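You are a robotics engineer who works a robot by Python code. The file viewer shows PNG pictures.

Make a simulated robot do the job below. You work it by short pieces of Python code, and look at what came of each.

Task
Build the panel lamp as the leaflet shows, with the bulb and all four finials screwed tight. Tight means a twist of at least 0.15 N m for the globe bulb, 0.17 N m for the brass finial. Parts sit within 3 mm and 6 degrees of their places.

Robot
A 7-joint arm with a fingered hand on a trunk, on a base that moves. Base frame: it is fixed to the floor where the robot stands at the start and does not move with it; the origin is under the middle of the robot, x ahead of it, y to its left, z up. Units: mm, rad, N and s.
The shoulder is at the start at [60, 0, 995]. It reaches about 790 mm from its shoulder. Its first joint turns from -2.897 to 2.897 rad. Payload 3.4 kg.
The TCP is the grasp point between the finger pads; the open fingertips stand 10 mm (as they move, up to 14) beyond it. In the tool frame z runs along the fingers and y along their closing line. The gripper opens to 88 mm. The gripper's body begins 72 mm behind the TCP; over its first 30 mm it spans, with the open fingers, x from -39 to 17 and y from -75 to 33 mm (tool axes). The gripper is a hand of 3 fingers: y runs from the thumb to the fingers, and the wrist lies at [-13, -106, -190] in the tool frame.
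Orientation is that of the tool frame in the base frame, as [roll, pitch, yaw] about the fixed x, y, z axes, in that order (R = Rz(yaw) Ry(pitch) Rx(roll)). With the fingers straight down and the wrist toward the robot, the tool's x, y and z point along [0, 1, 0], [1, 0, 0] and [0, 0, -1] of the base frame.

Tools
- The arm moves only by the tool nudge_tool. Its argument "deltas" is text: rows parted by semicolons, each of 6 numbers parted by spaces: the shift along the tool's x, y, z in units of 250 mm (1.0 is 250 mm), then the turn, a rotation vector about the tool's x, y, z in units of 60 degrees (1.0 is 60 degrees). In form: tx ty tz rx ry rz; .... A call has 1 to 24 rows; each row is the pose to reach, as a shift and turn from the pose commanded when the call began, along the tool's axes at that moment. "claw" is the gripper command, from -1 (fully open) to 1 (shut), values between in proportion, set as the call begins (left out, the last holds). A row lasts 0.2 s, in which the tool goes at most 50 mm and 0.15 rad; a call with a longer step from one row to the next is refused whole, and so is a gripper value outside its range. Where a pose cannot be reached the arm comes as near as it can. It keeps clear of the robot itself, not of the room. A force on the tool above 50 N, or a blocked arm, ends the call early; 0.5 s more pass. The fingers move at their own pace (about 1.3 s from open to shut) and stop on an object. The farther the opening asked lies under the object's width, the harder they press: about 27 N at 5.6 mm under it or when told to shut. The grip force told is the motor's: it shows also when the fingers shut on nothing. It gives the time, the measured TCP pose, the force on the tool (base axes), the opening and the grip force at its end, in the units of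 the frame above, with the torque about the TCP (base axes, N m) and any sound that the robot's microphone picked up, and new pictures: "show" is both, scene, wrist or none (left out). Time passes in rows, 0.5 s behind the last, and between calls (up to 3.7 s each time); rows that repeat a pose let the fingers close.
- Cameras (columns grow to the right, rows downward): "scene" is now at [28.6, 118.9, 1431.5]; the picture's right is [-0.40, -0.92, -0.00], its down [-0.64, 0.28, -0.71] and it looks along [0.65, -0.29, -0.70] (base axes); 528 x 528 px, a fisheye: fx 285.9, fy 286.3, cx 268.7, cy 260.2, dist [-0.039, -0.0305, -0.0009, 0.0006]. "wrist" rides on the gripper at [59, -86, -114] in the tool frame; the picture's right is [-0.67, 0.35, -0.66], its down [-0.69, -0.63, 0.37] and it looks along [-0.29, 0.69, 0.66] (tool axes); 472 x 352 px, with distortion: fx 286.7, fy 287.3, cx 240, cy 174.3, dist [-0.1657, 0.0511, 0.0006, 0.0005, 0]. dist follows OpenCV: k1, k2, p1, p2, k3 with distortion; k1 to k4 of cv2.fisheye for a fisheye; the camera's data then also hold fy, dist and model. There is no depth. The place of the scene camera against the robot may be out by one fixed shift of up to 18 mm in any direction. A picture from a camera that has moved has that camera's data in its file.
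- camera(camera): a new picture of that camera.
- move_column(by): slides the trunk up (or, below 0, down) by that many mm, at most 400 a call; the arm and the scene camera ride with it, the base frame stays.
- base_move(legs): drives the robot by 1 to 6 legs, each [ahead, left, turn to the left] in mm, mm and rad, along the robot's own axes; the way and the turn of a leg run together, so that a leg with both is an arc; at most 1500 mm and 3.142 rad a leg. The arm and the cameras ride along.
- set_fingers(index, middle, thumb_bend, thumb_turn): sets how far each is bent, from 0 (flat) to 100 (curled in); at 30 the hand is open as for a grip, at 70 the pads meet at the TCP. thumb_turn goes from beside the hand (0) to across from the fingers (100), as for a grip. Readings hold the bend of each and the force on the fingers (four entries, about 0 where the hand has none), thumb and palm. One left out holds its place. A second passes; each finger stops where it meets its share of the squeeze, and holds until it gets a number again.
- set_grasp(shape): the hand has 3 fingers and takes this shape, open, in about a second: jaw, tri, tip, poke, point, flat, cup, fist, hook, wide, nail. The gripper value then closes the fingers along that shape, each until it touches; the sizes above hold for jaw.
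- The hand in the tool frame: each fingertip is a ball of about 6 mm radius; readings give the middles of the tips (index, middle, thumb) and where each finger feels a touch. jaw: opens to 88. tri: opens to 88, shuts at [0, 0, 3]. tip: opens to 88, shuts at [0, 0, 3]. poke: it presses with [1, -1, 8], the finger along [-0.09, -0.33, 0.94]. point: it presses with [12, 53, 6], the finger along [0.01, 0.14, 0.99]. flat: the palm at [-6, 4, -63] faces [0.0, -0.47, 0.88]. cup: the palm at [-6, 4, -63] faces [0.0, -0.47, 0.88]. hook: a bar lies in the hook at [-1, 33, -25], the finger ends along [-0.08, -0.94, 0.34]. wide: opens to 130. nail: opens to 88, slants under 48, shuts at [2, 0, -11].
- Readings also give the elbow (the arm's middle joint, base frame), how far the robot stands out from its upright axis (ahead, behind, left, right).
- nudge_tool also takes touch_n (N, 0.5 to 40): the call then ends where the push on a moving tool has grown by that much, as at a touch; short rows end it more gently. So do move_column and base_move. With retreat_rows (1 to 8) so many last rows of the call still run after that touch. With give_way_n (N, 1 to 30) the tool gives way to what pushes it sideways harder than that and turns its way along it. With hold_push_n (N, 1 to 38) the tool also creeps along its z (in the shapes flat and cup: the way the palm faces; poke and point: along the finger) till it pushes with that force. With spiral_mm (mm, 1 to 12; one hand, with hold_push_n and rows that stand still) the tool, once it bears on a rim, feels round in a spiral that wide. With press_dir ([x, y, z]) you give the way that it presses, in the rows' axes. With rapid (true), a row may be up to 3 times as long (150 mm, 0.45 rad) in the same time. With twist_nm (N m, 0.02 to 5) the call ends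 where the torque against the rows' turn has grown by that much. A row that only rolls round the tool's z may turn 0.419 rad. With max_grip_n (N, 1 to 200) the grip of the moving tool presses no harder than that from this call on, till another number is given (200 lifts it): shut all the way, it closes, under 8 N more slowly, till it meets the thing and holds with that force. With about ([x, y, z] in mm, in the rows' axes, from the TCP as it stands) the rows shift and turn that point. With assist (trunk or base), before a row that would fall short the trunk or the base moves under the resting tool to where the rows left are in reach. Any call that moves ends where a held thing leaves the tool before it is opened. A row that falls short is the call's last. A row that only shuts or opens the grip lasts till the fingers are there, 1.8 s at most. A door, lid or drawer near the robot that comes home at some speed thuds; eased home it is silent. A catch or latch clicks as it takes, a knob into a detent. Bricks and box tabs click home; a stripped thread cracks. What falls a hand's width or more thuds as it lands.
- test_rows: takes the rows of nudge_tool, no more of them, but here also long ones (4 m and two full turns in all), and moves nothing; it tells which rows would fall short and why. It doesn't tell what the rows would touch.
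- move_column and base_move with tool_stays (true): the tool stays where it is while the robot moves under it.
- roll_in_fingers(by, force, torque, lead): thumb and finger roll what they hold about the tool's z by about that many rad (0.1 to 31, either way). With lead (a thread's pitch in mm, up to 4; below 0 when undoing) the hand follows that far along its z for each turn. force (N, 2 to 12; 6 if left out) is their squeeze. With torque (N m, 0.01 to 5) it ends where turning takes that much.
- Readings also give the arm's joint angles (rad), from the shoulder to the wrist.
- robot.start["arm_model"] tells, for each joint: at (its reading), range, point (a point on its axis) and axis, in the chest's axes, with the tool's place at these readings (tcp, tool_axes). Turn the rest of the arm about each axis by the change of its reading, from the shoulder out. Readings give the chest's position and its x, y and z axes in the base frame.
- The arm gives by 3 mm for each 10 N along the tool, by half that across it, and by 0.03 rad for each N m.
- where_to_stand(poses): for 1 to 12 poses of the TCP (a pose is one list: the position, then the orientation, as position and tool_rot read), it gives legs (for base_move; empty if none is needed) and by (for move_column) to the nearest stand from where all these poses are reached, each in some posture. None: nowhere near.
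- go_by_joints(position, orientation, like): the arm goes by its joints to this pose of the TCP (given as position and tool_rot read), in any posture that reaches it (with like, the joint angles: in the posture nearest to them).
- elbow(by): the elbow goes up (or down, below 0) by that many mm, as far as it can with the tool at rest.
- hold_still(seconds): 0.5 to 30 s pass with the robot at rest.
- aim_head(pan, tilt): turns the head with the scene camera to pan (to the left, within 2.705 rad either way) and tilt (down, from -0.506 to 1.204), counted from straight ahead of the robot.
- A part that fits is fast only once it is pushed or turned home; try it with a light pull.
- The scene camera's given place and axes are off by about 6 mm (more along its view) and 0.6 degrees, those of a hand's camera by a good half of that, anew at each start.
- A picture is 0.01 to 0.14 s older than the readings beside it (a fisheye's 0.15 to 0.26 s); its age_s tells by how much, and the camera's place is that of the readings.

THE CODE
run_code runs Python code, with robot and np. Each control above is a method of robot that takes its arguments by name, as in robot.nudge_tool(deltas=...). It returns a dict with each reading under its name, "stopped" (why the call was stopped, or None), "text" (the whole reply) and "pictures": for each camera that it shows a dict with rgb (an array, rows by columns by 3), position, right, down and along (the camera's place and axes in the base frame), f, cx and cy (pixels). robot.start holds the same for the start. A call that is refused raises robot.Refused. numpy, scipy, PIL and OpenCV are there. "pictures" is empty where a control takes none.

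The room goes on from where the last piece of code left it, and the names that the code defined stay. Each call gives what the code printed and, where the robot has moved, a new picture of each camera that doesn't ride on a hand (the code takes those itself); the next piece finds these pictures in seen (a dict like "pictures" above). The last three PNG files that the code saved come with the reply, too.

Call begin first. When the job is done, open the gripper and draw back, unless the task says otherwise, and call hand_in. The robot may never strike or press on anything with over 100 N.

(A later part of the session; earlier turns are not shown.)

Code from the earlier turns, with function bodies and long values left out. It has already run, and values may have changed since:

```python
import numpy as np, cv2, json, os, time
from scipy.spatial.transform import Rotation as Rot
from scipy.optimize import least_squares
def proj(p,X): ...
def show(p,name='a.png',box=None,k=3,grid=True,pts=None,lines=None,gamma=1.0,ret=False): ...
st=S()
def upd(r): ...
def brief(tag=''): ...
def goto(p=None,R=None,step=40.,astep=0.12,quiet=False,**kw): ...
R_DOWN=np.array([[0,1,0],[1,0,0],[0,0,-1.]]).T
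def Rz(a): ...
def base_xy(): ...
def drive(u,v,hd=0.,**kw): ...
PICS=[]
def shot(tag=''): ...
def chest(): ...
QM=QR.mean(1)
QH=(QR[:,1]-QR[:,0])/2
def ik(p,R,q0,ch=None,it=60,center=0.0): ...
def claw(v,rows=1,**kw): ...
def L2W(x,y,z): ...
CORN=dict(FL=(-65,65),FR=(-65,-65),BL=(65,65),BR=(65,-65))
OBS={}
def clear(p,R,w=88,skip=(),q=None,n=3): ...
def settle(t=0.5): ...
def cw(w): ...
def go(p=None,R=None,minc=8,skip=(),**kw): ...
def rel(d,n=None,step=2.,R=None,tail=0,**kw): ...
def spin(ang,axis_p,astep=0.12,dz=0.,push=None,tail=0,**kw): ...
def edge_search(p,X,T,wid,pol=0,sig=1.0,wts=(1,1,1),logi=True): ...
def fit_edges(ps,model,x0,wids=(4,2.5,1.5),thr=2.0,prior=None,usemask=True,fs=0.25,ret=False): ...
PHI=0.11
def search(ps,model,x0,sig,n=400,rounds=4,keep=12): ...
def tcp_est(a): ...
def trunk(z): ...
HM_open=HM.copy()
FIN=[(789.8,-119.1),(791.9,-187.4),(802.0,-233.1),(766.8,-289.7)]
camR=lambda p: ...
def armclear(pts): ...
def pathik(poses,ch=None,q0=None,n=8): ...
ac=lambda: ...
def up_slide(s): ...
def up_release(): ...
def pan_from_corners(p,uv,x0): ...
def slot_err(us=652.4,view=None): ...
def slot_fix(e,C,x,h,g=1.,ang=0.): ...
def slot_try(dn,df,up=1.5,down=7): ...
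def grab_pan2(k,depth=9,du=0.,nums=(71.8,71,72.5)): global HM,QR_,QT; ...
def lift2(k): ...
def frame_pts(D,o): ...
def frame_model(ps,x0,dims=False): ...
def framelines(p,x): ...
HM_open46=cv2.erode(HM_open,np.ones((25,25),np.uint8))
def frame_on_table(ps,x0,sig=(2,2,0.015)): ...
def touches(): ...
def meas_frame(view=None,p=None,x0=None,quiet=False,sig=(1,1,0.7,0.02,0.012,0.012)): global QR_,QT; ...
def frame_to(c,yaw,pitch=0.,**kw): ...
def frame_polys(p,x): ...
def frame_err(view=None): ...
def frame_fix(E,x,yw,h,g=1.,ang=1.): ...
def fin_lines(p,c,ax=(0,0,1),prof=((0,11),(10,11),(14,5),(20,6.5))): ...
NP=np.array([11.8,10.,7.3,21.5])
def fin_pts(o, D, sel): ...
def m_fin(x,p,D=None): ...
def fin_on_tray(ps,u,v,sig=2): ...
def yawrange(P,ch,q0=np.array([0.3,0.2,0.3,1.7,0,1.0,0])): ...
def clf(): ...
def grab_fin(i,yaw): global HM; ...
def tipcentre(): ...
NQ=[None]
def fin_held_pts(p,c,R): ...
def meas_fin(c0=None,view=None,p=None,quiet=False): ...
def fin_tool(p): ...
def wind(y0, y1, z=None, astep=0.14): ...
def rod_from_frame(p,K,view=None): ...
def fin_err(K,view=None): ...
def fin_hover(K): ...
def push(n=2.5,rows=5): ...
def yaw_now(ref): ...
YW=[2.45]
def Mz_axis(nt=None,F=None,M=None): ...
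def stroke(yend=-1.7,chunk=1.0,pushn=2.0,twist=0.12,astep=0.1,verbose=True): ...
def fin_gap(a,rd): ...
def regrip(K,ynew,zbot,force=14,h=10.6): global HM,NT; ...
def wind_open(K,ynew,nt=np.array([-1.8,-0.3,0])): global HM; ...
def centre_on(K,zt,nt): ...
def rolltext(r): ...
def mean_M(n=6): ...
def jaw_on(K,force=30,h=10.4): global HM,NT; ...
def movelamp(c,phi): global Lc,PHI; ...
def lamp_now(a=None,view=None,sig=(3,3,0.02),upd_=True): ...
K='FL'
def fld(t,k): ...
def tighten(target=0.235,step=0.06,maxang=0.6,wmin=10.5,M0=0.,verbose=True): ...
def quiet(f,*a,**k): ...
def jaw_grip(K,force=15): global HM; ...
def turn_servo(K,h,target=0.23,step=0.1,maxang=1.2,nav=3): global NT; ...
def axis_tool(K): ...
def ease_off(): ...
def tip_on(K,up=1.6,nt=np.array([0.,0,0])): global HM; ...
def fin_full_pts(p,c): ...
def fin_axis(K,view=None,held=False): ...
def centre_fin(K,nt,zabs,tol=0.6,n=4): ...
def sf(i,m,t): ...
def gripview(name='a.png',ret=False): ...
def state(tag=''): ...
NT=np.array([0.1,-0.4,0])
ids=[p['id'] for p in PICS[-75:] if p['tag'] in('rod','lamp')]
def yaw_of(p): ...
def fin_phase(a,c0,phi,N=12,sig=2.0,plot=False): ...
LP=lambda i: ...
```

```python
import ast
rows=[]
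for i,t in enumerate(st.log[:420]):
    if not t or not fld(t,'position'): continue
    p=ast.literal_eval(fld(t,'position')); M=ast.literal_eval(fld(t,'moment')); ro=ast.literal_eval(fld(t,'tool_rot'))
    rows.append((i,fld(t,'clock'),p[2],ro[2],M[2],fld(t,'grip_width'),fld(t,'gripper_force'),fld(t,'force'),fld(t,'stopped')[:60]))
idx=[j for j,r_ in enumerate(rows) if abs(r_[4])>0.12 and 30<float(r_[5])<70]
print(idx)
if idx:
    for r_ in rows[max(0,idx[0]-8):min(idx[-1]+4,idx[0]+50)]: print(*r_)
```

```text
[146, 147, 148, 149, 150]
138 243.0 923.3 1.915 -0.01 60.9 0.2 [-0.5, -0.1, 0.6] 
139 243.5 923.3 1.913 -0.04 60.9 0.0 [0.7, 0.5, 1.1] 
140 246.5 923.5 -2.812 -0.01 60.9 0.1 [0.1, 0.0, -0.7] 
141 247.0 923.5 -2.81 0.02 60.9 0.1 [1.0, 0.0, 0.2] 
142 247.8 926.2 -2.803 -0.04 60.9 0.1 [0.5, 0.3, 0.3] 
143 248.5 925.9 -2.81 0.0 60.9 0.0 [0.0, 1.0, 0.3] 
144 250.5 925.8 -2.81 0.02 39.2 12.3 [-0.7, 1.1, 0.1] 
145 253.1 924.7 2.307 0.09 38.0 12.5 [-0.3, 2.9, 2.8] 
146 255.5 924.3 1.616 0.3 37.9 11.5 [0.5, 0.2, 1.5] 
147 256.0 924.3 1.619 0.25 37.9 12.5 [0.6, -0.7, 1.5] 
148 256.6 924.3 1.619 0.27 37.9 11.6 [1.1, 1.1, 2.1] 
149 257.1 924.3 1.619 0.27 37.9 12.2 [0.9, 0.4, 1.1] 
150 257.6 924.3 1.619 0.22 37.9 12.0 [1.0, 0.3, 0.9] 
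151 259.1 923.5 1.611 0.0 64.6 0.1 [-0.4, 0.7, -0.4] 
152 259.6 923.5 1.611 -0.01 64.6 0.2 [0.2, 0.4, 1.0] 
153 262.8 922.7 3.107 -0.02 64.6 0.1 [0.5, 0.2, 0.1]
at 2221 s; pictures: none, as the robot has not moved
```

```python
def rewind_fin(K,ynew,nt):
    rel([0,0,5],n=2); rod=L2W(*CORN[K],0); y0=yaw_now(YW[0]); n=max(1,int(np.ceil(abs(ynew-y0)/1.0))); z=st.p[2]
    tf,tc,npt,info=fin_axis(K); ax=st.p+st.R@np.r_[(0.7*tc+0.3*tf)[:2],0] if np.linalg.norm(tc-tf)<3.5 else rod+[0,0,z]
    for i in range(1,n+1):
        R=Rz(y0+(ynew-y0)*i/n)@R_DOWN; r=goto(ax-R@nt,R,astep=0.14,quiet=True,touch_n=4)
        if r.get('stopped'): brief(); raise RuntimeError('touched while winding')
    YW[0]=yaw_now(ynew)
NTD=np.array([-0.7,0.0,0]); rewind_fin(K,-0.7,NTD); t=centre_fin(K,NTD,1064.2,n=5)
claw(cw(9),rows=7,max_grip_n=15); state(); print(fin_axis(K,held=True))
claw(cw(9),rows=3,max_grip_n=20); state(); print(fin_axis(K,held=True))
if st.w>14.5 and np.hypot(*st.F[:2])<4: claw(cw(9),rows=3,max_grip_n=24); state(); print(fin_axis(K,held=True))
gripview()
```

```text
frame [-3.2 -1.1 15.7] 87 finial [-1.3 -0.  15.7] (89, 0.28) z 1068.5
   frame [-2.  -0.2 11.5] 93 finial [-0.1  0.7 11.5] (92, 0.28) z 1064.3
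 yaw -0.70 z 1064.0 w 17.3 gf 15.2 [ 7.1  7.1 12.2] [[6.7, 12.8, 3.3], [-7.3, 13.0, 3.1], [-0.4, -15.2, 2.2]] [[6.1, 10.1, 1.4], [-6.5, 10.2, 3.5], [0.0, -12.9, 1.0]] Ft [ 1.5  1.4 -0.9] Mz 0.01  
(array([-2.09, -0.51, 11.2 ]), array([-0.14,  0.25, 11.2 ]), 92, (52, 0.2))
 yaw -0.70 z 1063.9 w 15.6 gf 19.5 [ 8.2  9.4 16.6] [[7.8, 12.4, 3.0], [-7.6, 12.9, 3.5], [-0.4, -15.2, 2.2]] [[6.4, 9.7, 1.9], [-7.5, 10.1, 3.5], [-0.5, -11.9, 1.3]] Ft [1.1 0.8 0.2] Mz 0.02  
(array([-2.29, -0.46, 11.1 ]), array([-0.21,  0.18, 11.1 ]), 93, (47, 0.17))
 yaw -0.70 z 1063.9 w 14.5 gf 22.2 [ 8.6 10.  19.5] [[9.4, 12.2, 2.8], [-9.1, 13.3, 4.1], [-0.4, -15.2, 2.2]] [[6.9, 8.8, 2.1], [-8.2, 9.5, 3.4], [0.3, -10.6, 1.8]] Ft [ 1.5  0.4 -0.7] Mz 0.01  
(array([-2.44, -0.14, 11.1 ]), array([-0.58,  0.59, 11.1 ]), 94, (44, 0.16))
at 2228 s; pictures: scene, a.png
```

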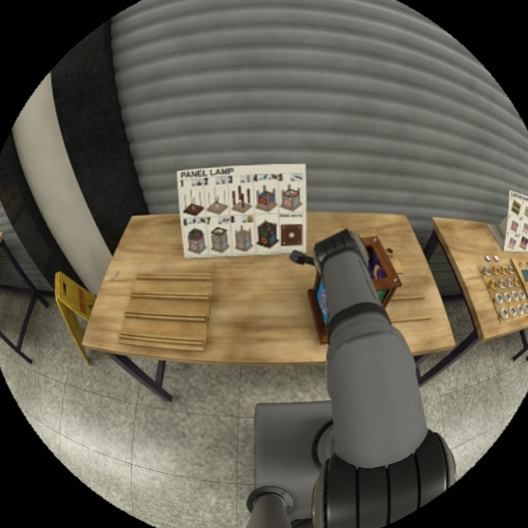

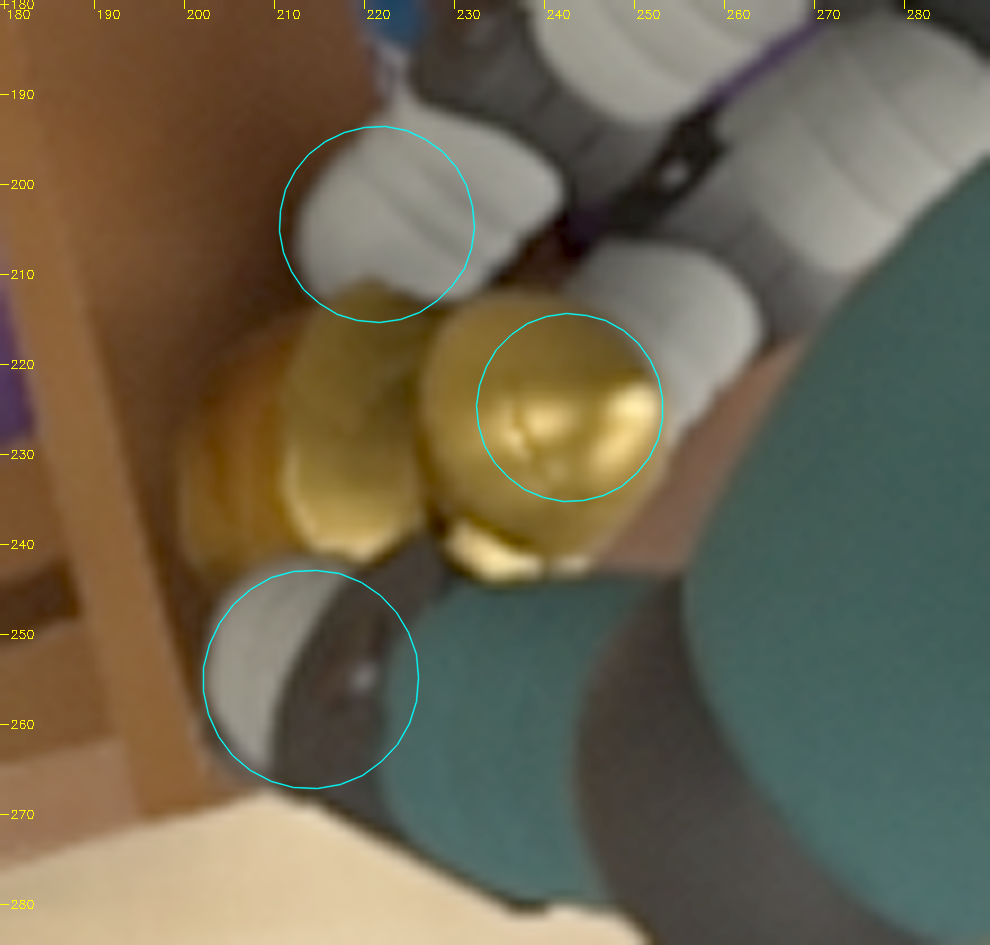

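```python
claw(cw(6),rows=3,max_grip_n=26); state(); tf,tc,_,_=fin_axis(K,held=True); print(tf,tc)
if st.w>11.5 and np.hypot(*st.F[:2])<4:
    NT=np.array([tc[0],tc[1]+0.2,0]); r=spin(-0.5,st.p+st.R@NT,astep=0.05,twist_nm=0.21); YW[0]=yaw_now(YW[0]); state()
    for i in range(2): upd(robot.hold_still(seconds=0.5)); state()
    print(fin_axis(K,held=True))
gripview()
```

```text
yaw -0.71 z 1064.0 w 13.6 gf 26.2 [10.8 13.5 22.9] [[9.4, 12.2, 2.8], [-7.4, 12.8, 3.5], [-0.4, -15.2, 2.2]] [[7.3, 10.0, 2.5], [-5.5, 10.4, 4.2], [0.1, -10.8, 0.6]] Ft [1.1 0.8 2.1] Mz -0.06  
[-1.49 -0.21 11.2 ] [ 0.38  0.5  11.2 ]
 yaw -1.19 z 1065.5 w 13.9 gf 26.2 [14.8 14.9 21.6] [[6.7, 11.3, 2.8], [-4.6, 14.8, 2.7], [2.1, -13.6, 2.4]] [[5.0, 9.1, 2.0], [-5.2, 11.5, 2.4], [2.2, -10.4, 0.7]] Ft [3.8 0.2 3.1] Mz 0.22  
 yaw -1.19 z 1065.5 w 13.7 gf 25.7 [12.1 15.  21.7] [[7.7, 10.3, 3.1], [-4.6, 14.8, 2.7], [2.1, -13.6, 2.4]] [[6.3, 9.6, 2.0], [-5.1, 12.4, 2.4], [1.8, -11.7, 0.7]] Ft [1.6 1.9 3.3] Mz 0.17  
 yaw -1.19 z 1065.5 w 13.6 gf 25.9 [11.4 15.1 21.9] [[9.4, 12.1, 2.7], [-4.6, 14.8, 2.7], [4.3, -14.3, 1.8]] [[6.9, 9.4, 1.8], [-5.1, 12.2, 2.4], [1.5, -11.0, 1.1]] Ft [2.3 1.  2.6] Mz 0.11  
(array([-2.89,  1.52, 12.7 ]), array([-1.69,  1.56, 12.7 ]), 97, (49, 0.2))
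at 2234 s; pictures: scene, a.png
```

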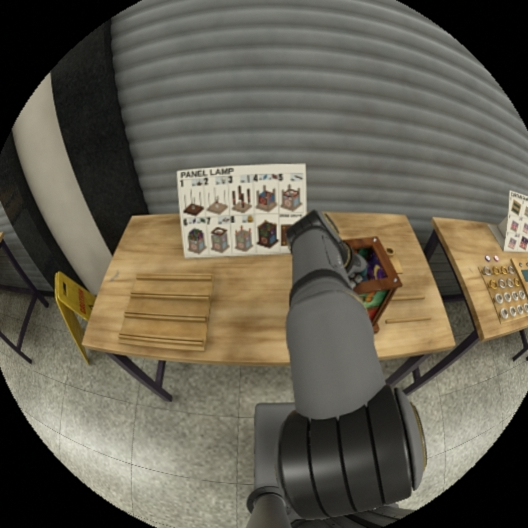

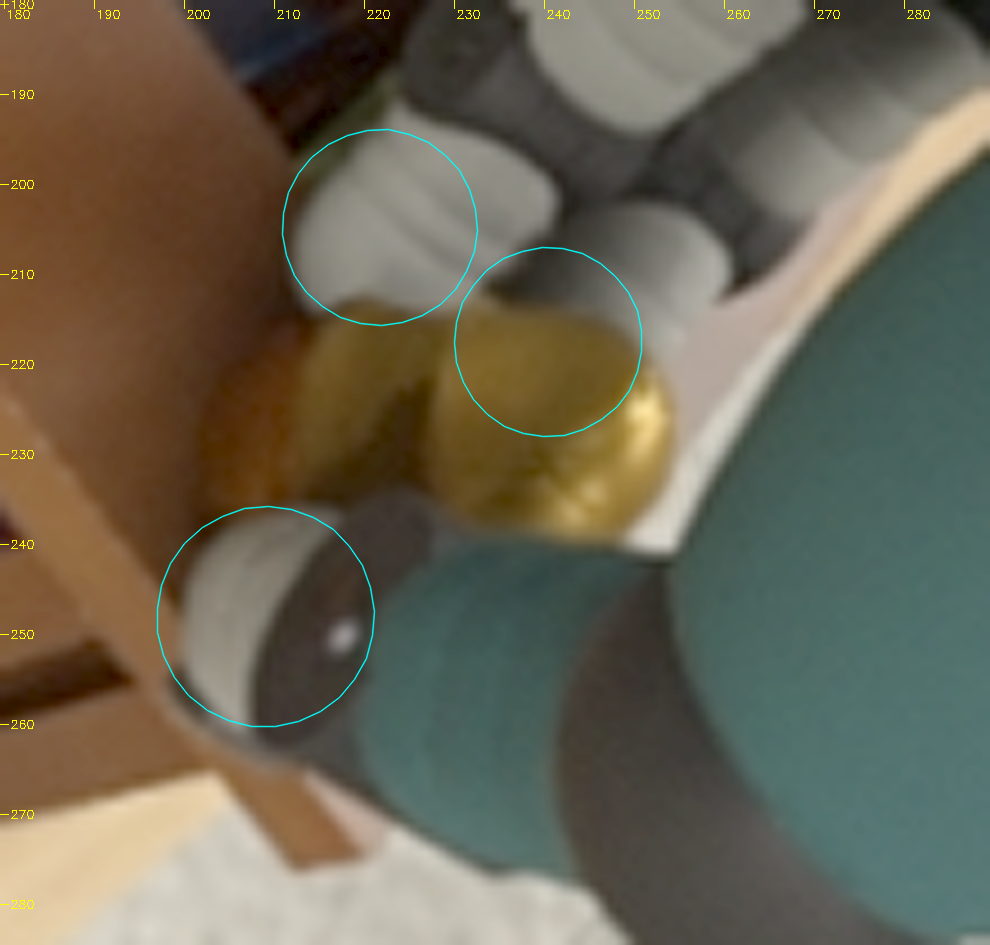

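```python
print(st.log[-4]); claw(cw(42),rows=5); state(); HM=HM_open46; lamp_now()
def phase_now(K,n=2):
    out=[]
    for i in range(n):
        a=shot('rod'); rd,_=quiet(rod_from_frame,a,K); out.append(fin_phase(a,rd,PHI)[:2])
    return out
print(phase_now(K,3), fin_axis(K))
```

```text
clock: 2229.8
position: [463.4, -257.6, 1064.0]
tool_rot: [-3.141, -0.001, 0.468]
force: [1.3, -0.2, -2.1]
mean force: [1.79, 0.36, -0.23]
moment: [-0.02, 0.02, -0.06]
grip_width: 13.6
gripper_force: 26.2
shape: tri
bend: [64.0, 64.0, 61.0, 100.0]
finger forces: [10.8, 13.5, 0.0, 0.1, 22.9, 0.0]
fingertips: [[9.4, 12.2, 2.8], [-7.4, 12.8, 3.5], [-0.4, -15.2, 2.2]]
touch: [[7.3, 10.0, 2.5], [-5.5, 10.4, 4.2], [0.1, -10.8, 0.6]]
joint angles: [0.712, -0.466, 0.803, 2.358, -0.208, 0.668, 0.96]
elbow: [142.5, -37.1, 1352.6]
joints allow a turn about the tool's z of: [2.793, -3.491]
trunk travel left (down, up): [-583.0, 7.0]
robot x, y, heading: [104.5, -109.4, -0.387]
stands out: [426.0, 269.0, 273.0, 272.0]
chest position: [106.4, -108.3, 1109.4]
chest axes: [[0.9257, -0.3782, 0.0], [0.3782, 0.9257, -0.0009], [0.0003, 0.0008, 1.0]]
head pan, tilt: [0.0, 0.852]
 yaw -1.21 z 1062.7 w 43.6 gf 0.0 [0.1 0.3 0. ] [[7.0, 28.2, 3.2], [-6.4, 27.2, 2.4], [0.0, -29.6, 2.2]]  Ft [ 0.2 -0.1 -0.1] Mz 0.00  
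lamp [ 599.99 -114.58] 0.1537 (246, 0.23) score 8.24 moved [-1.12  0.56] 0.002
[(0.4, 0.06), (0.36, 0.06), (0.37, 0.06)] (array([-3.  ,  0.62,  9.9 ]), array([-1.57,  0.45,  9.9 ]), 97, (95, 0.23))
at 2238 s; pictures: scene
```

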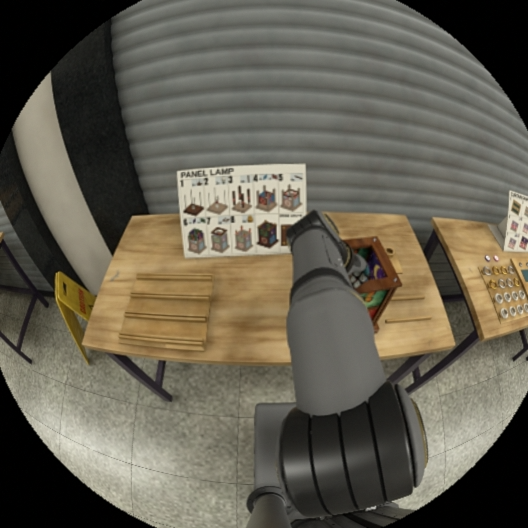

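```python
def tight_stroke(K,y0=None,ang=0.7,twist=0.21,nt=np.array([0.2,0.0,0]),zabs=1064.0,astep=0.06,force=27):
    global NT,HM
    HM=HM_open46
    if y0 is not None: rewind_fin(K,y0,nt)
    t=centre_fin(K,nt,zabs,n=5); ph=phase_now(K,2)
    claw(cw(9),rows=6,max_grip_n=15); state(); tf,tc,_,info=fin_axis(K,held=True); print('   ',tf,tc)
    if st.w<15 or np.hypot(*st.F[:2])>4.2 or abs(tc[0]-nt[0])>1.8:
        claw(cw(42),rows=5); print('BAD GRIP, opened'); return None
    claw(cw(6),rows=3,max_grip_n=force); state(); tf,tc,_,_=fin_axis(K,held=True); print('   ',tf,tc)
    if st.w<11.5 or np.hypot(*st.F[:2])>4.5:
        claw(cw(42),rows=5); print('BAD GRIP, opened'); return None
    NT=np.array([tc[0],tc[1],0]); r=spin(-ang,st.p+st.R@NT,astep=astep,twist_nm=twist); YW[0]=yaw_now(YW[0]-ang/2); state('END'); print('   turned %.2f'%r['turned'],r.get('stopped'),[l for l in r['text'].split('\n') if l.startswith(('mean','moment','sound'))])
    claw(cw(42),rows=5); print('phase',ph,'->',phase_now(K,2),fin_axis(K)[1]); lamp_now(); return r
r=tight_stroke('FL',y0=-0.65)
```

```text
frame [-2.  -1.5 16.6] 87 finial [-0.  -0.3 16.6] (86, 0.32) z 1069.4
   frame [-0.6  0.1 11.7] 93 finial [ 1.2  1.  11.7] (95, 0.34) z 1064.5
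   frame [-0.7 -0.3 11.7] 93 finial [ 1.2  0.6 11.7] (93, 0.33) z 1064.5
 yaw -0.65 z 1063.6 w 16.2 gf 11.1 [5.2 4.2 8.4] [[8.5, 13.5, 2.6], [-7.7, 12.0, 2.5], [0.0, -14.7, 2.6]] [[6.9, 9.3, 3.5], [-6.1, 9.5, 1.4], [1.0, -12.4, 1.6]] Ft [-1.5  0.4 -0.4] Mz 0.00  
    [-0.48 -0.67 10.8 ] [ 1.62  0.05 10.8 ]
 yaw -0.65 z 1063.2 w 13.3 gf 26.7 [13.3 11.  24. ] [[7.7, 12.5, 2.6], [-7.7, 12.0, 2.5], [-0.2, -13.6, 1.3]] [[8.3, 10.0, 2.8], [-5.2, 9.1, 5.2], [-0.4, -11.2, 0.7]] Ft [-2.9  1.1 -0.6] Mz -0.02  
    [-0.18 -0.73 10.4 ] [ 1.89 -0.05 10.4 ]
END yaw -0.99 z 1064.1 w 12.9 gf 25.7 [17.7 13.1 26.8] [[6.2, 12.6, 2.4], [-7.1, 12.6, 2.3], [-3.1, -13.6, 2.8]] [[4.9, 11.3, 2.8], [-6.2, 10.2, 2.4], [-1.9, -10.6, 1.1]] Ft [-1.3  3.3  0.7] Mz 0.21 stopped in row 7: the torque grew by the amount asked; the commanded pose is now the measu 
   turned -0.34 stopped in row 7: the torque grew by the amount asked; the commanded pose is now the measured one ['moment: [-0.1, -0.06, 0.21]']
phase [(0.4, 0.04), (0.4, 0.05)] -> [(0.26, 0.04), (0.26, 0.04)] [ 0.53  0.47 11.2 ]
lamp [ 600.54 -114.72] 0.1543 (229, 0.12) score 7.99 moved [ 0.56 -0.14] 0.001
at 2251 s; pictures: scene
```

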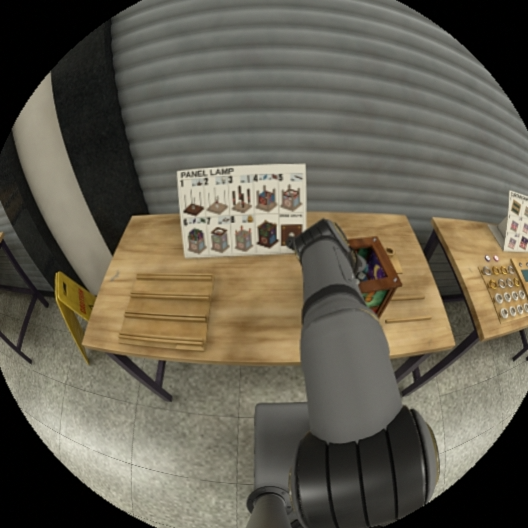

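```python
r=tight_stroke('FL',y0=-0.65,ang=0.55,twist=0.24,nt=np.array([0.6,0.1,0]))
```

```text
frame [-0.7 -0.9 15.1] 92 finial [ 1.5 -0.1 15.1] (88, 0.34) z 1067.9
   frame [-0.6 -0.2 10.8] 90 finial [ 1.5  0.6 10.8] (89, 0.27) z 1063.6
 yaw -0.65 z 1063.2 w 17.6 gf 10.4 [5.2 2.7 7.9] [[7.3, 14.6, 3.4], [-7.3, 12.5, 3.8], [0.2, -15.5, 2.0]] [[7.2, 11.5, 3.0], [-6.1, 9.6, 1.8], [-0.8, -10.6, 1.6]] Ft [-0.6 -1.  -0.1] Mz -0.03  
    [-0.71 -0.54 10.4 ] [ 1.56  0.06 10.4 ]
 yaw -0.66 z 1063.8 w 13.7 gf 26.6 [13.8  9.7 22.6] [[8.5, 13.6, 3.5], [-8.3, 11.7, 2.8], [-0.6, -14.5, 2.6]] [[7.9, 11.6, 3.2], [-4.4, 8.8, 5.2], [0.2, -11.1, 1.8]] Ft [-2.5  0.8  0.4] Mz -0.06  
    [-0.3  -0.35 11.  ] [ 1.96  0.25 11.  ]
END yaw -1.08 z 1065.4 w 6.8 gf 24.1 [0.  0.  0.1] [[6.4, 9.0, 2.3], [-7.8, -1.2, -0.2], [1.8, 4.7, -3.1]]  Ft [ 0.3 -0.3 -0.5] Mz 0.02 stopped in row 10: the held thing left the tool; the commanded pose is now the measured on 
   turned -0.43 stopped in row 10: the held thing left the tool; the commanded pose is now the measured one ['moment: [0.01, -0.03, 0.02]']
phase [(0.23, 0.02), (0.24, 0.02)] -> [(0.27, 0.11), (0.35, 0.21)] [ 0.02  0.73 12.5 ]
lamp [ 606.73 -108.55] 0.0694 (239, 0.27) score 5.87 moved [6.19 6.17] -0.085
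at 2262 s; pictures: scene
```

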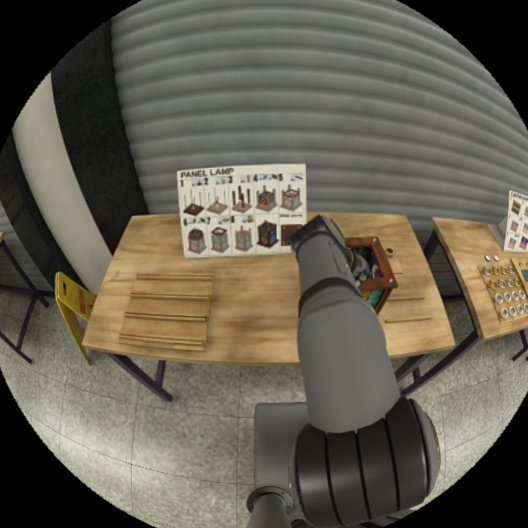

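```python
state(); a0=shot('look'); r=rel([0,0,34],step=3,touch_n=2.5); brief(); a=shot('lamp'); lamp_now(a,sig=(6,6,0.05)); lamp_now(a,view='a.png'); print(phase_now(K,3)); show(a0,'b.png',k=2,gamma=0.7)
```

```text
yaw -1.08 z 1065.3 w 42.4 gf 0.0 [0. 0. 0.] [[7.2, 27.4, 2.8], [-7.1, 26.8, 4.0], [-0.1, -27.7, 3.4]]  Ft [ 0.8 -0.3 -0.5] Mz 0.05  
 p [ 525.1  -57.8 1098.4] z [-0. -0. -1.] y [ 0.47 -0.88  0.  ] F [ 0.5  0.2 -0.2] M [-0.    0.01  0.01] w 42.4 gf 0.0 stop None
lamp [ 605.92 -107.94] 0.0691 (282, 0.16) score 8.28 moved [-0.82  0.62] -0.000
lamp [ 605.92 -107.94] 0.0690 (282, 0.16) score 8.34 moved [0. 0.] -0.000
[(0.15, 0.05), (0.15, 0.05), (0.16, 0.05)]
at 2265 s; pictures: scene, a.png, b.png
```

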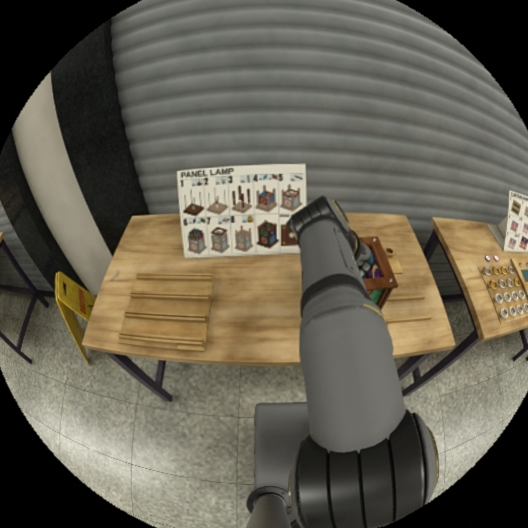

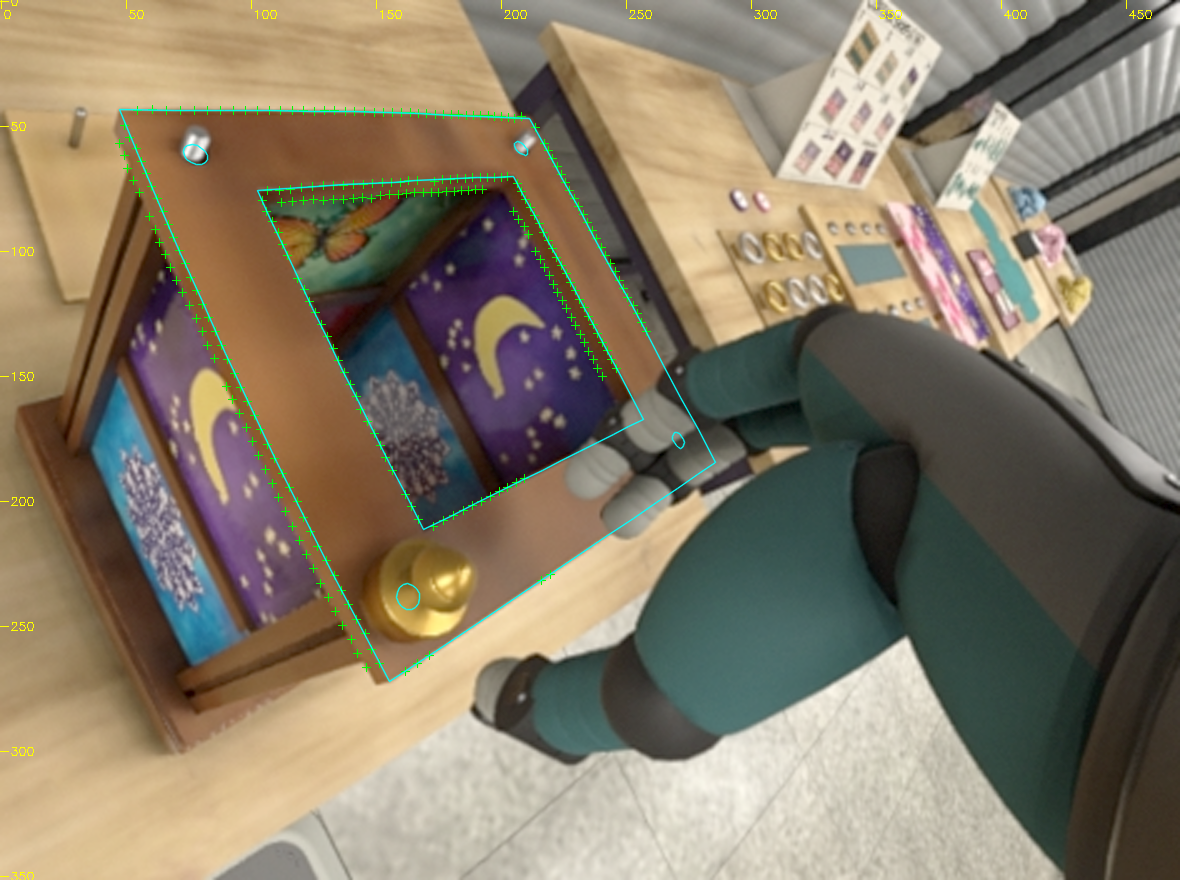

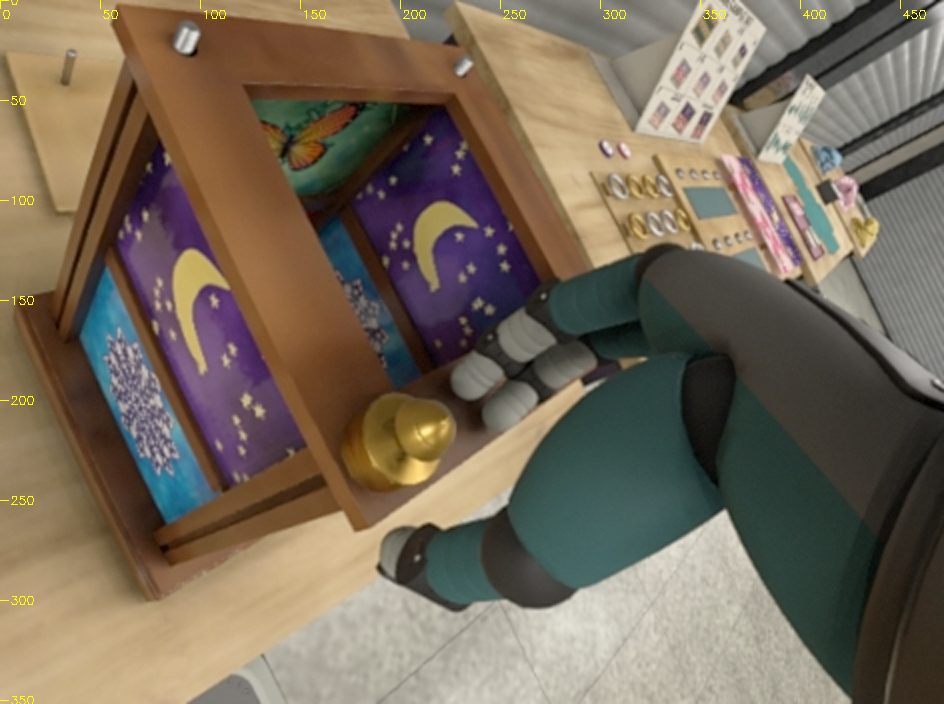

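```python
OBS['mfinFL']=(L2W(*CORN['FL'],1058),L2W(*CORN['FL'],1071),12)
print(FIN, base_xy(), chest())
```

```text
[(789.8, -119.1), (791.9, -187.6), (802.6, -233.3), (766.7, -289.7)] (np.float64(138.49032419771146), np.float64(-60.90188916292144), 0.007000000000000006) (array([ 138.75,  -59.17, 1109.9 ]), 0.007000000000000006)
at 2265 s; pictures: none, as the robot has not moved
```

```python
def plan_pick(i,yaws,bases,zs=(900,1000,1100),top=6):
    u,v=FIN[i]; res=[]; keep=OBS.pop('fin%d'%i)
    try:
        for yaw in yaws:
            R=Rz(yaw)@R_DOWN; hc=min(clear(np.array([u,v,z]),R,42,n=1)[0] for z in (839,860,885,950,1000,1060))
            if hc[0]<2: print('yaw',yaw,'hand',hc); continue
            best=[]
            for bu,bv in bases:
                for zc in zs:
                    if bu>259 and zc<1100: continue
                    ch=(bu,bv,zc); q=np.array([0.3,0.2,0.3,1.7,0,1.0,0]); ok=True; ac_=(999,''); mm=9; rr=[]
                    q,e,pts=ik(np.array([u,v,1000.]),Rz(yaw/2)@R_DOWN,q,ch=ch,center=0.02,it=40)
                    for z in (1000,900,839):
                        q,e,pts=ik(np.array([u,v,z]),R,q,ch=ch,center=0.02,it=40)
                        if e>2e-3: ok=False; break
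                        ac_=min(ac_,armclear(pts)); mm=min(mm,np.min(QH-np.abs(q-QM))); rr.append(np.linalg.norm(pts[5]-pts[1]))
                    if ok and max(rr)<555 and abs(q[5])>0.25: best.append((min(ac_[0],40)+20*min(mm,0.5)-max(0,max(rr)-500)*0.2,ch,ac_,round(mm,2),round(max(rr)),q.round(2)))
            best.sort(key=lambda a:-a[0]); print('yaw',yaw,'hand',hc)
            for b in best[:2]: print('     ',*b[1:])
    finally: OBS['fin%d'%i]=keep
import time; t0=time.time()
print('fin2'); plan_pick(2,(0.6,0.9,1.2,1.5),[(190,-330),(190,-250),(255,-165),(190,-400),(320,-165)])
print('fin0'); plan_pick(0,(-0.9,-1.2,-1.5),[(255,100),(255,0),(255,200),(320,100)])
print(time.time()-t0)
```

```text
fin2
yaw 0.6 hand (5, 'pin2', 4)
      (190, -250, 1100) (80, 'frameB') 1.02 483 [ 0.5   1.04  0.57  1.41  0.03  0.33 -0.92]
      (255, -165, 1000) (59, 'frameR') 0.87 469 [ 0.67  0.61  0.43  1.7   0.55  0.55 -1.38]
yaw 0.9 hand (3, 'pin2', 6)
      (255, -165, 1000) (72, 'frameR') 0.85 497 [ 0.67  0.71  0.43  1.53  0.48  0.79 -1.58]
      (255, -165, 1100) (91, 'frameR') 1.03 468 [ 0.73  0.98  0.52  1.51  0.37  0.6  -1.65]
yaw 1.2 hand (-1, 'fin1', 3)
yaw 1.5 hand (-10, 'fin1', 3)
fin0
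yaw -0.9 hand (-19, 'frameB', 27)
yaw -1.2 hand (6, 'fin1', 6)
      (255, 200, 1100) (-2, 'frameB') 1.02 488 [ 0.14  1.04 -0.51  1.38 -0.15  0.34  1.01]
      (255, 100, 1100) (-7, 'frameB') 0.93 450 [-0.08  0.91 -0.47  1.61 -0.51  0.37  1.5 ]
yaw -1.5 hand (9, 'fin1', 6)
      (320, 100, 1100) (23, 'frameB') 0.74 415 [ 0.03  0.78 -0.3   1.8  -0.86  0.55  2.01]
      (255, 200, 1100) (23, 'frameB') 0.95 509 [ 0.13  1.11 -0.5   1.23 -0.26  0.61  1.38]
4.593378067016602
at 2265 s; pictures: none, as the robot has not moved
```

```python
for i,yaws in ((2,(0.0,0.2,0.35,0.5,0.7,0.9)),(1,(0.3,0.6,0.9,1.2,1.5)),(0,(0.9,1.2,1.5,-1.3,-1.5,-1.7))):
    u,v=FIN[i]; sk=tuple('fin%d'%j for j in range(i,3)) if i>0 else ('fin0','fin1','fin2')
    print(i,[(y,min(clear(np.array([u,v,z]),Rz(y)@R_DOWN,36,skip=sk,n=1)[0] for z in (839,860,885,950,1000,1060))) for y in yaws])
```

```text
2 [(0.0, (-7, 'postBR', 29)), (0.2, (-7, 'postBR', 29)), (0.35, (7, 'postBR', 29)), (0.5, (9, 'pin2', 3)), (0.7, (4, 'pin2', 6)), (0.9, (3, 'pin2', 6))]
1 [(0.3, (-26, 'wallB990', 29)), (0.6, (-9, 'lampR', 29)), (0.9, (14, 'pin1', 6)), (1.2, (14, 'fin0', 3)), (1.5, (13, 'fin0', 3))]
0 [(0.9, (-26, 'wallB990', 29)), (1.2, (-5, 'postBR', 29)), (1.5, (30, 'lampR', 28)), (-1.3, (19, 'frameB', 27)), (-1.5, (37, 'pin1', 5)), (-1.7, (30, 'leafR', 29))]
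at 2265 s; pictures: none, as the robot has not moved
```

```python
plan_pick(2,(0.5,),[(190,-280),(190,-230),(190,-330)],zs=(950,1000,1050))
go(st.p+[20,0,60],Rz(-0.4)@R_DOWN,quiet=True); go(st.p+[30,0,0],Rz(0.5)@R_DOWN,quiet=True); YW[0]=0.5
drive(190,-280); claw(cw(36),rows=2,max_grip_n=15)
u,v=FIN[2]; R=Rz(0.5)@R_DOWN
print(pathik([(np.array([u,v,1120.]),R),(np.array([u,v,1040.]),R)]))
go([u,v,1120],R); print(ac(),st.q)
```

```text
yaw 0.5 hand (7, 'pin2', 3)
      (190, -280, 1050) (72, 'frameB') 1.06 485 [ 0.39  0.86  0.5   1.5   0.01  0.31 -0.66]
      (190, -230, 1050) (68, 'frameB') 1.09 489 [ 0.5   0.88  0.51  1.48  0.11  0.36 -0.85]
base [ 190.56 -277.07    0.01] None
(array([ 0.03,  0.55, -0.02,  1.41,  0.53,  0.68, -0.87]), np.float64(0.0), (165, 'frameB'), 480)
goto err 2.7 0.006 p [ 801.6 -233.  1117.5] z [-0. -0. -1.] y [ 0.88  0.48 -0.01] F [-0.8  0.4  0.2] M [0.   0.   0.01] w 37.1 gf 0.0 stop None
(215, 'frameF') [-0.01  0.5  -0.07  1.23  0.45  0.89 -0.73]
at 2273 s; pictures: scene
```

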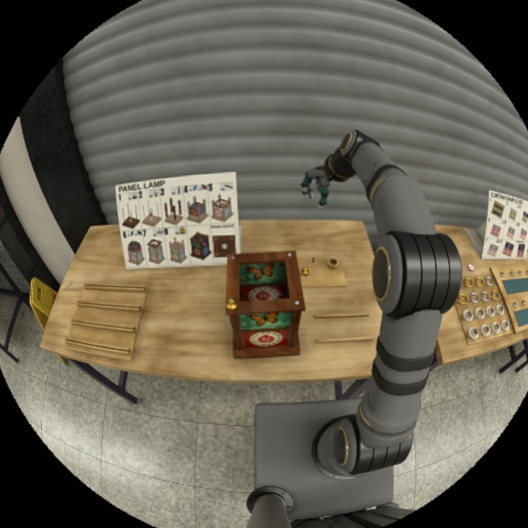

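```python
go([u,v,1060],R,quiet=True); trunk(990); print(ac(),st.q, pathik([(np.array([u,v,840.]),R)]))
go([u,v,960],R,quiet=True,minc=6); print(ac(),st.q)
go([u,v,885],R,quiet=True,minc=6,touch_n=5); settle(); print(ac(),st.q); HM=HM_open46; a=shot('fin'); x,info=fin_on_tray([a],u,v); print(x,info)
show(a,'a.png',k=2.2,lines=fin_lines(a,x,prof=((0,NP[0]),(NP[1],NP[0]))))
```

```text
(141, 'frameF') [-0.02  0.5  -0.1   1.03  0.43  1.07 -0.65] (array([ 0.08,  0.67,  0.06,  1.5 ,  0.64,  0.48, -1.04]), np.float64(0.0), (62, 'frameR'), 465)
(104, 'frameB') [ 0.01  0.51 -0.04  1.34  0.49  0.77 -0.8 ]
(70, 'frameR') [ 0.06  0.6   0.02  1.46  0.56  0.58 -0.93]
[ 803.5  -232.63  828.95] (41, 0.13)
at 2282 s; pictures: scene, a.png
```

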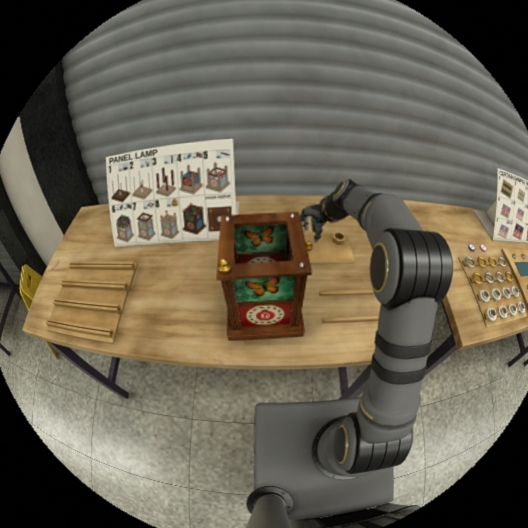

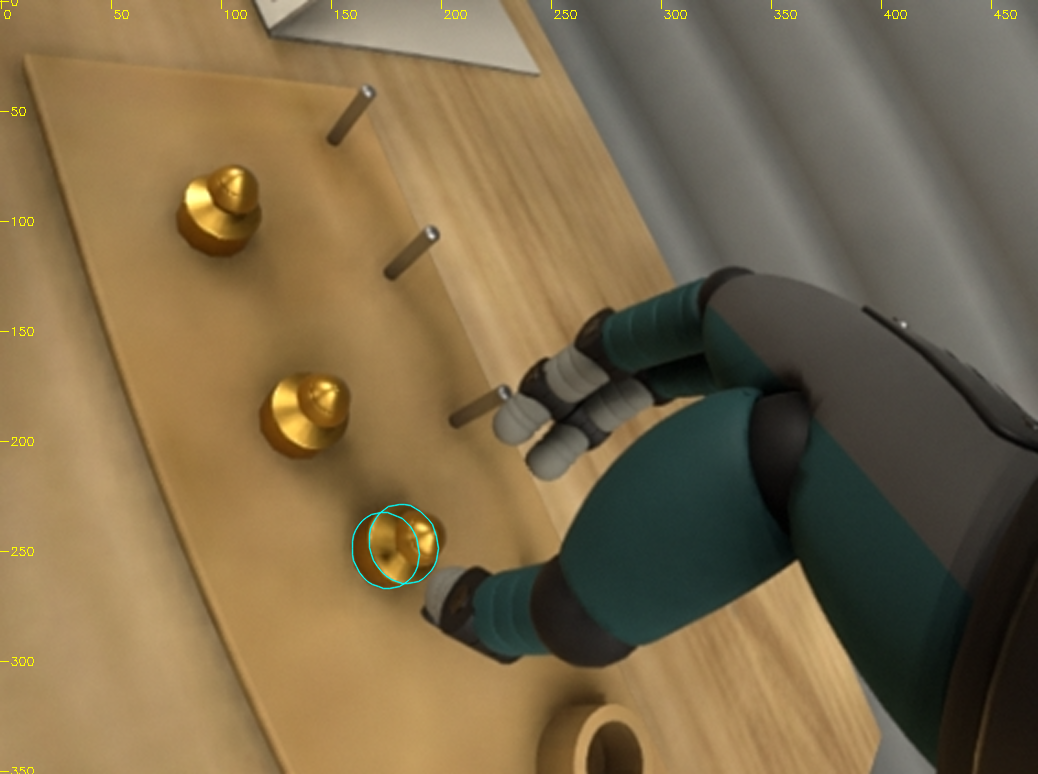

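```python
def grab_fin2(i,a,x):
    global HM
    R=st.R.copy(); P=lambda z:np.array([x[0],x[1],z])-R@[0,-0.3,0]
    r=rel(P(847)-tcp_est(a),step=5,tail=1,touch_n=3)
    if r.get('stopped'): brief(); raise RuntimeError('touched')
    a=shot('fin'); x2,info=fin_on_tray([a],x[0],x[1]); print(x2,info); d=np.r_[x2[:2],0]-R@[0,-0.3,0]-tcp_est(a)
    if info[0]<20 or np.hypot(*d[:2])>4: d[:]=0
    r=rel([d[0],d[1],-12],step=0.7,touch_n=2.0); brief(); touches()
    if not r.get('stopped') or st.p[2]>841.5: raise RuntimeError('no tray')
    rel([0,0,1.3],tail=1); claw(cw(9),rows=7,max_grip_n=14); state(); HM=HM_open
    del OBS['fin%d'%i]; a=shot('fin held'); return a,x2
a,x2=grab_fin2(2,a,x); p_,c=meas_fin(x2,p=a,view='a.png')
```

```text
[ 802.92 -233.24  828.95] (13, 0.12)
 p [ 802.1 -232.4  837.7] z [ 0. -0. -1.] y [0.88 0.48 0.  ] F [0.2 0.1 0.7] M [-0.03  0.02  0.02] w 37.3 gf 0.0 stop stopped in row 17: the force on the tool changed by as much as was asked; the commanded pose now lies on the row's line, as far along as the tool got
['touch: [-, [-11.2, 23.5, 10.5], [2.7, -28.5, 10.0]]']
 yaw 0.50 z 839.7 w 17.0 gf 13.7 [ 7.   6.3 12.1] [[6.8, 14.6, 3.2], [-7.1, 13.2, 3.1], [0.2, -15.2, 2.3]] [[7.0, 11.4, 2.4], [-5.0, 10.3, 3.3], [1.6, -11.0, 1.7]] Ft [-0.2  0.5 -0.7] Mz -0.01  
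finial [ 802.51 -232.01  828.95] in tool [ 1.11  1.24 10.74] (51, 0.26) tips say (array([1.23, 0.2 ]), np.float64(15.43721835190394))
at 2291 s; pictures: scene, a.png
```

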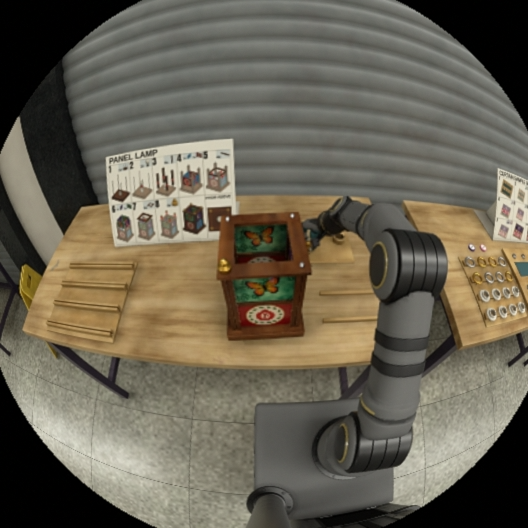

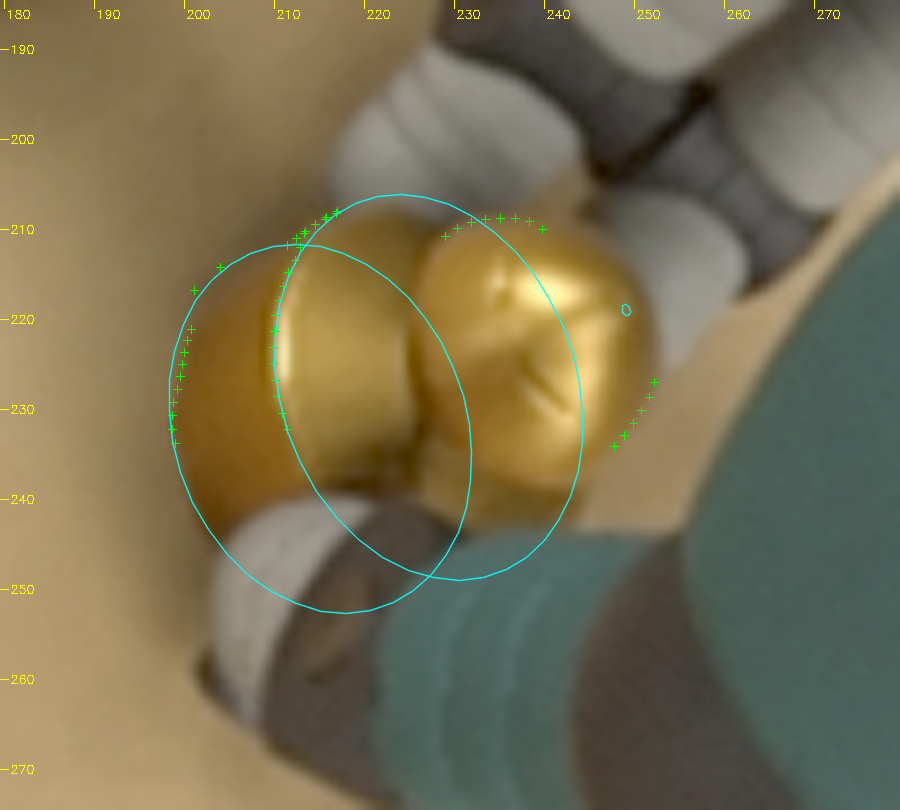

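```python
r=rel([0,0,40],step=4,touch_n=4); state()
def fin_tilt(view=None,ps=None):
    ps=[shot('fin held')] if ps is None else ps
    c0=NQ[0].copy()
    def m(y,p):
        Rf=p['tR']@Rot.from_rotvec([y[3],y[4],0]).as_matrix()@R_DOWN.T; cc=p['position']+camR(p)@c0+p['tR']@y[:3]
        cc=cc+p['tR']@R_DOWN.T@[0,0,8]-Rf@[0,0,8]
        key=p['id']
        if key not in cache: cache[key]=fin_held_pts(p,cc,Rf)
        X,T=cache[key]; return X@Rf.T+cc,T@Rf.T
    cache={}
    y,info,E=fit_edges(ps,m,np.zeros(5),wids=(2,1.4,1.2),usemask=False,ret=True,prior=[2,2,0.7,0.2,0.2],thr=1.2); print('shift',y[:3],'tilt about tool x,y',y[3:].round(3),info)
    if view:
        p=ps[0]; show(p,view,box=(180,185,280,275),k=9,gamma=0.6,pts=E[0][1][E[0][3]],lines=fin_lines(p,p['position']+camR(p)@c0,prof=((0,NP[0]),(NP[1],NP[0]),(27.5,0.3))))
    return y
meas_fin(); fin_tilt()
go([u,v,1060],R,quiet=True,minc=4); trunk(1110); go([u,v,1135],R,quiet=True); state(); meas_fin(); fin_tilt(view='a.png')
```

```text
yaw 0.50 z 878.1 w 16.4 gf 14.1 [ 6.7  5.8 11.2] [[6.8, 14.6, 3.2], [-7.1, 13.2, 3.1], [0.2, -15.2, 2.3]] [[6.5, 9.6, 2.8], [-4.3, 9.9, 3.4], [0.2, -10.3, 1.2]] Ft [ 0.   0.6 -0. ] Mz -0.02  
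finial [ 803.69 -232.89  867.49] in tool [ 0.31  0.6  10.71] (59, 0.37) tips say (array([1.23, 0.2 ]), np.float64(15.43721835190394))
shift [ 0.81 -1.17 -1.94] tilt about tool x,y [ 0.02 -0.06] (67, 0.18)
 yaw 0.49 z 1135.8 w 15.6 gf 14.4 [ 8.2  5.5 12.1] [[7.2, 12.8, 3.3], [-7.0, 11.9, 3.2], [0.2, -15.2, 2.3]] [[5.7, 10.4, 2.9], [-5.4, 9.5, 2.7], [1.3, -11.3, 1.4]] Ft [ 0.6 -0.4  0.8] Mz -0.01  
finial [ 802.91 -232.22 1124.91] in tool [ 0.66  0.46 10.63] (60, 0.18) tips say (array([ 0.91, -0.5 ]), np.float64(14.713699323121444))
shift [ 0.31 -0.48 -0.79] tilt about tool x,y [-0.02 -0.04] (67, 0.15)
at 2298 s; pictures: scene, a.png
```

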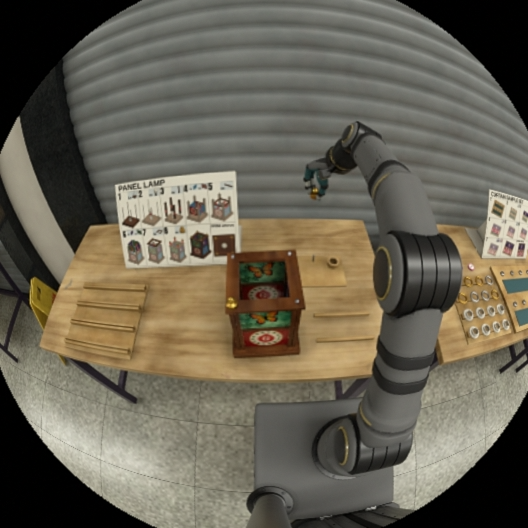

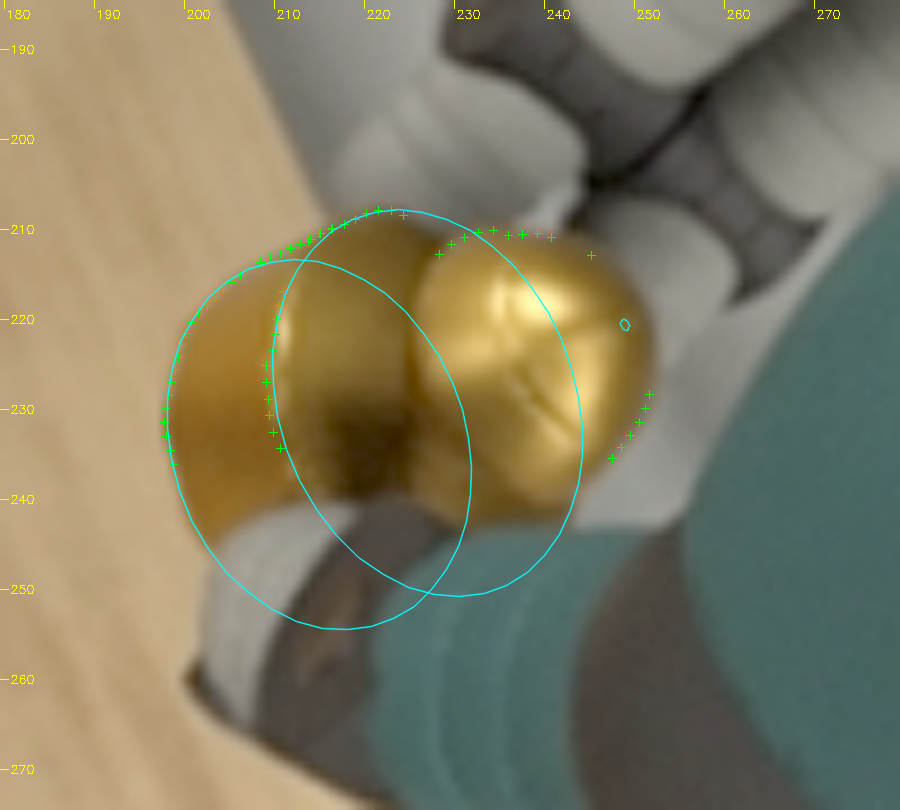

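```python
K='FR'; rod=L2W(*CORN[K],0); print(rod, yawrange(rod+[0,0,1065],(135,-177,1110)))
NT=fin_tool(meas_fin(quiet=True)[0]); print(NT)
go([700,-233,1135],Rz(0.5)@R_DOWN,quiet=True); drive(135,-177); R=Rz(0.6)@R_DOWN
go(rod+[0,0,1110]-R@[NT[0],NT[1],0],R); settle(); YW[0]=0.6; HM=HM_open; lamp_now(view='a.png'); state()
```

```text
[ 545.56 -177.27    0.  ] [(2.8, array([-0.04,  0.48, -0.12,  1.43,  0.22,  1.86, -2.89])), (-2.7, array([ 2.15, -0.93,  1.73,  1.5 ,  0.42,  1.9 ,  2.21]))]
[ 0.67  0.46 10.63]
base [ 135.37 -178.95    0.01] None
goto err 1.2 0.003 p [ 546.1 -177.1 1110.5] z [ 0. -0. -1.] y [0.82 0.57 0.  ] F [ 0.1 -0.2 -1. ] M [-0.01  0.02 -0.02] w 16.0 gf 14.1 stop None
lamp [ 605.6  -108.43] 0.0706 (258, 0.18) score 6.53 moved [-0.31 -0.5 ] 0.002
 yaw 0.60 z 1110.5 w 16.0 gf 13.9 [ 8.1  6.2 12.6] [[7.0, 12.0, 3.2], [-7.0, 11.9, 3.2], [0.2, -15.2, 2.3]] [[6.8, 10.1, 3.0], [-4.0, 9.0, 4.6], [0.8, -10.2, 1.7]] Ft [0.2 0.4 0.9] Mz 0.00
at 2303 s; pictures: scene, a.png
```

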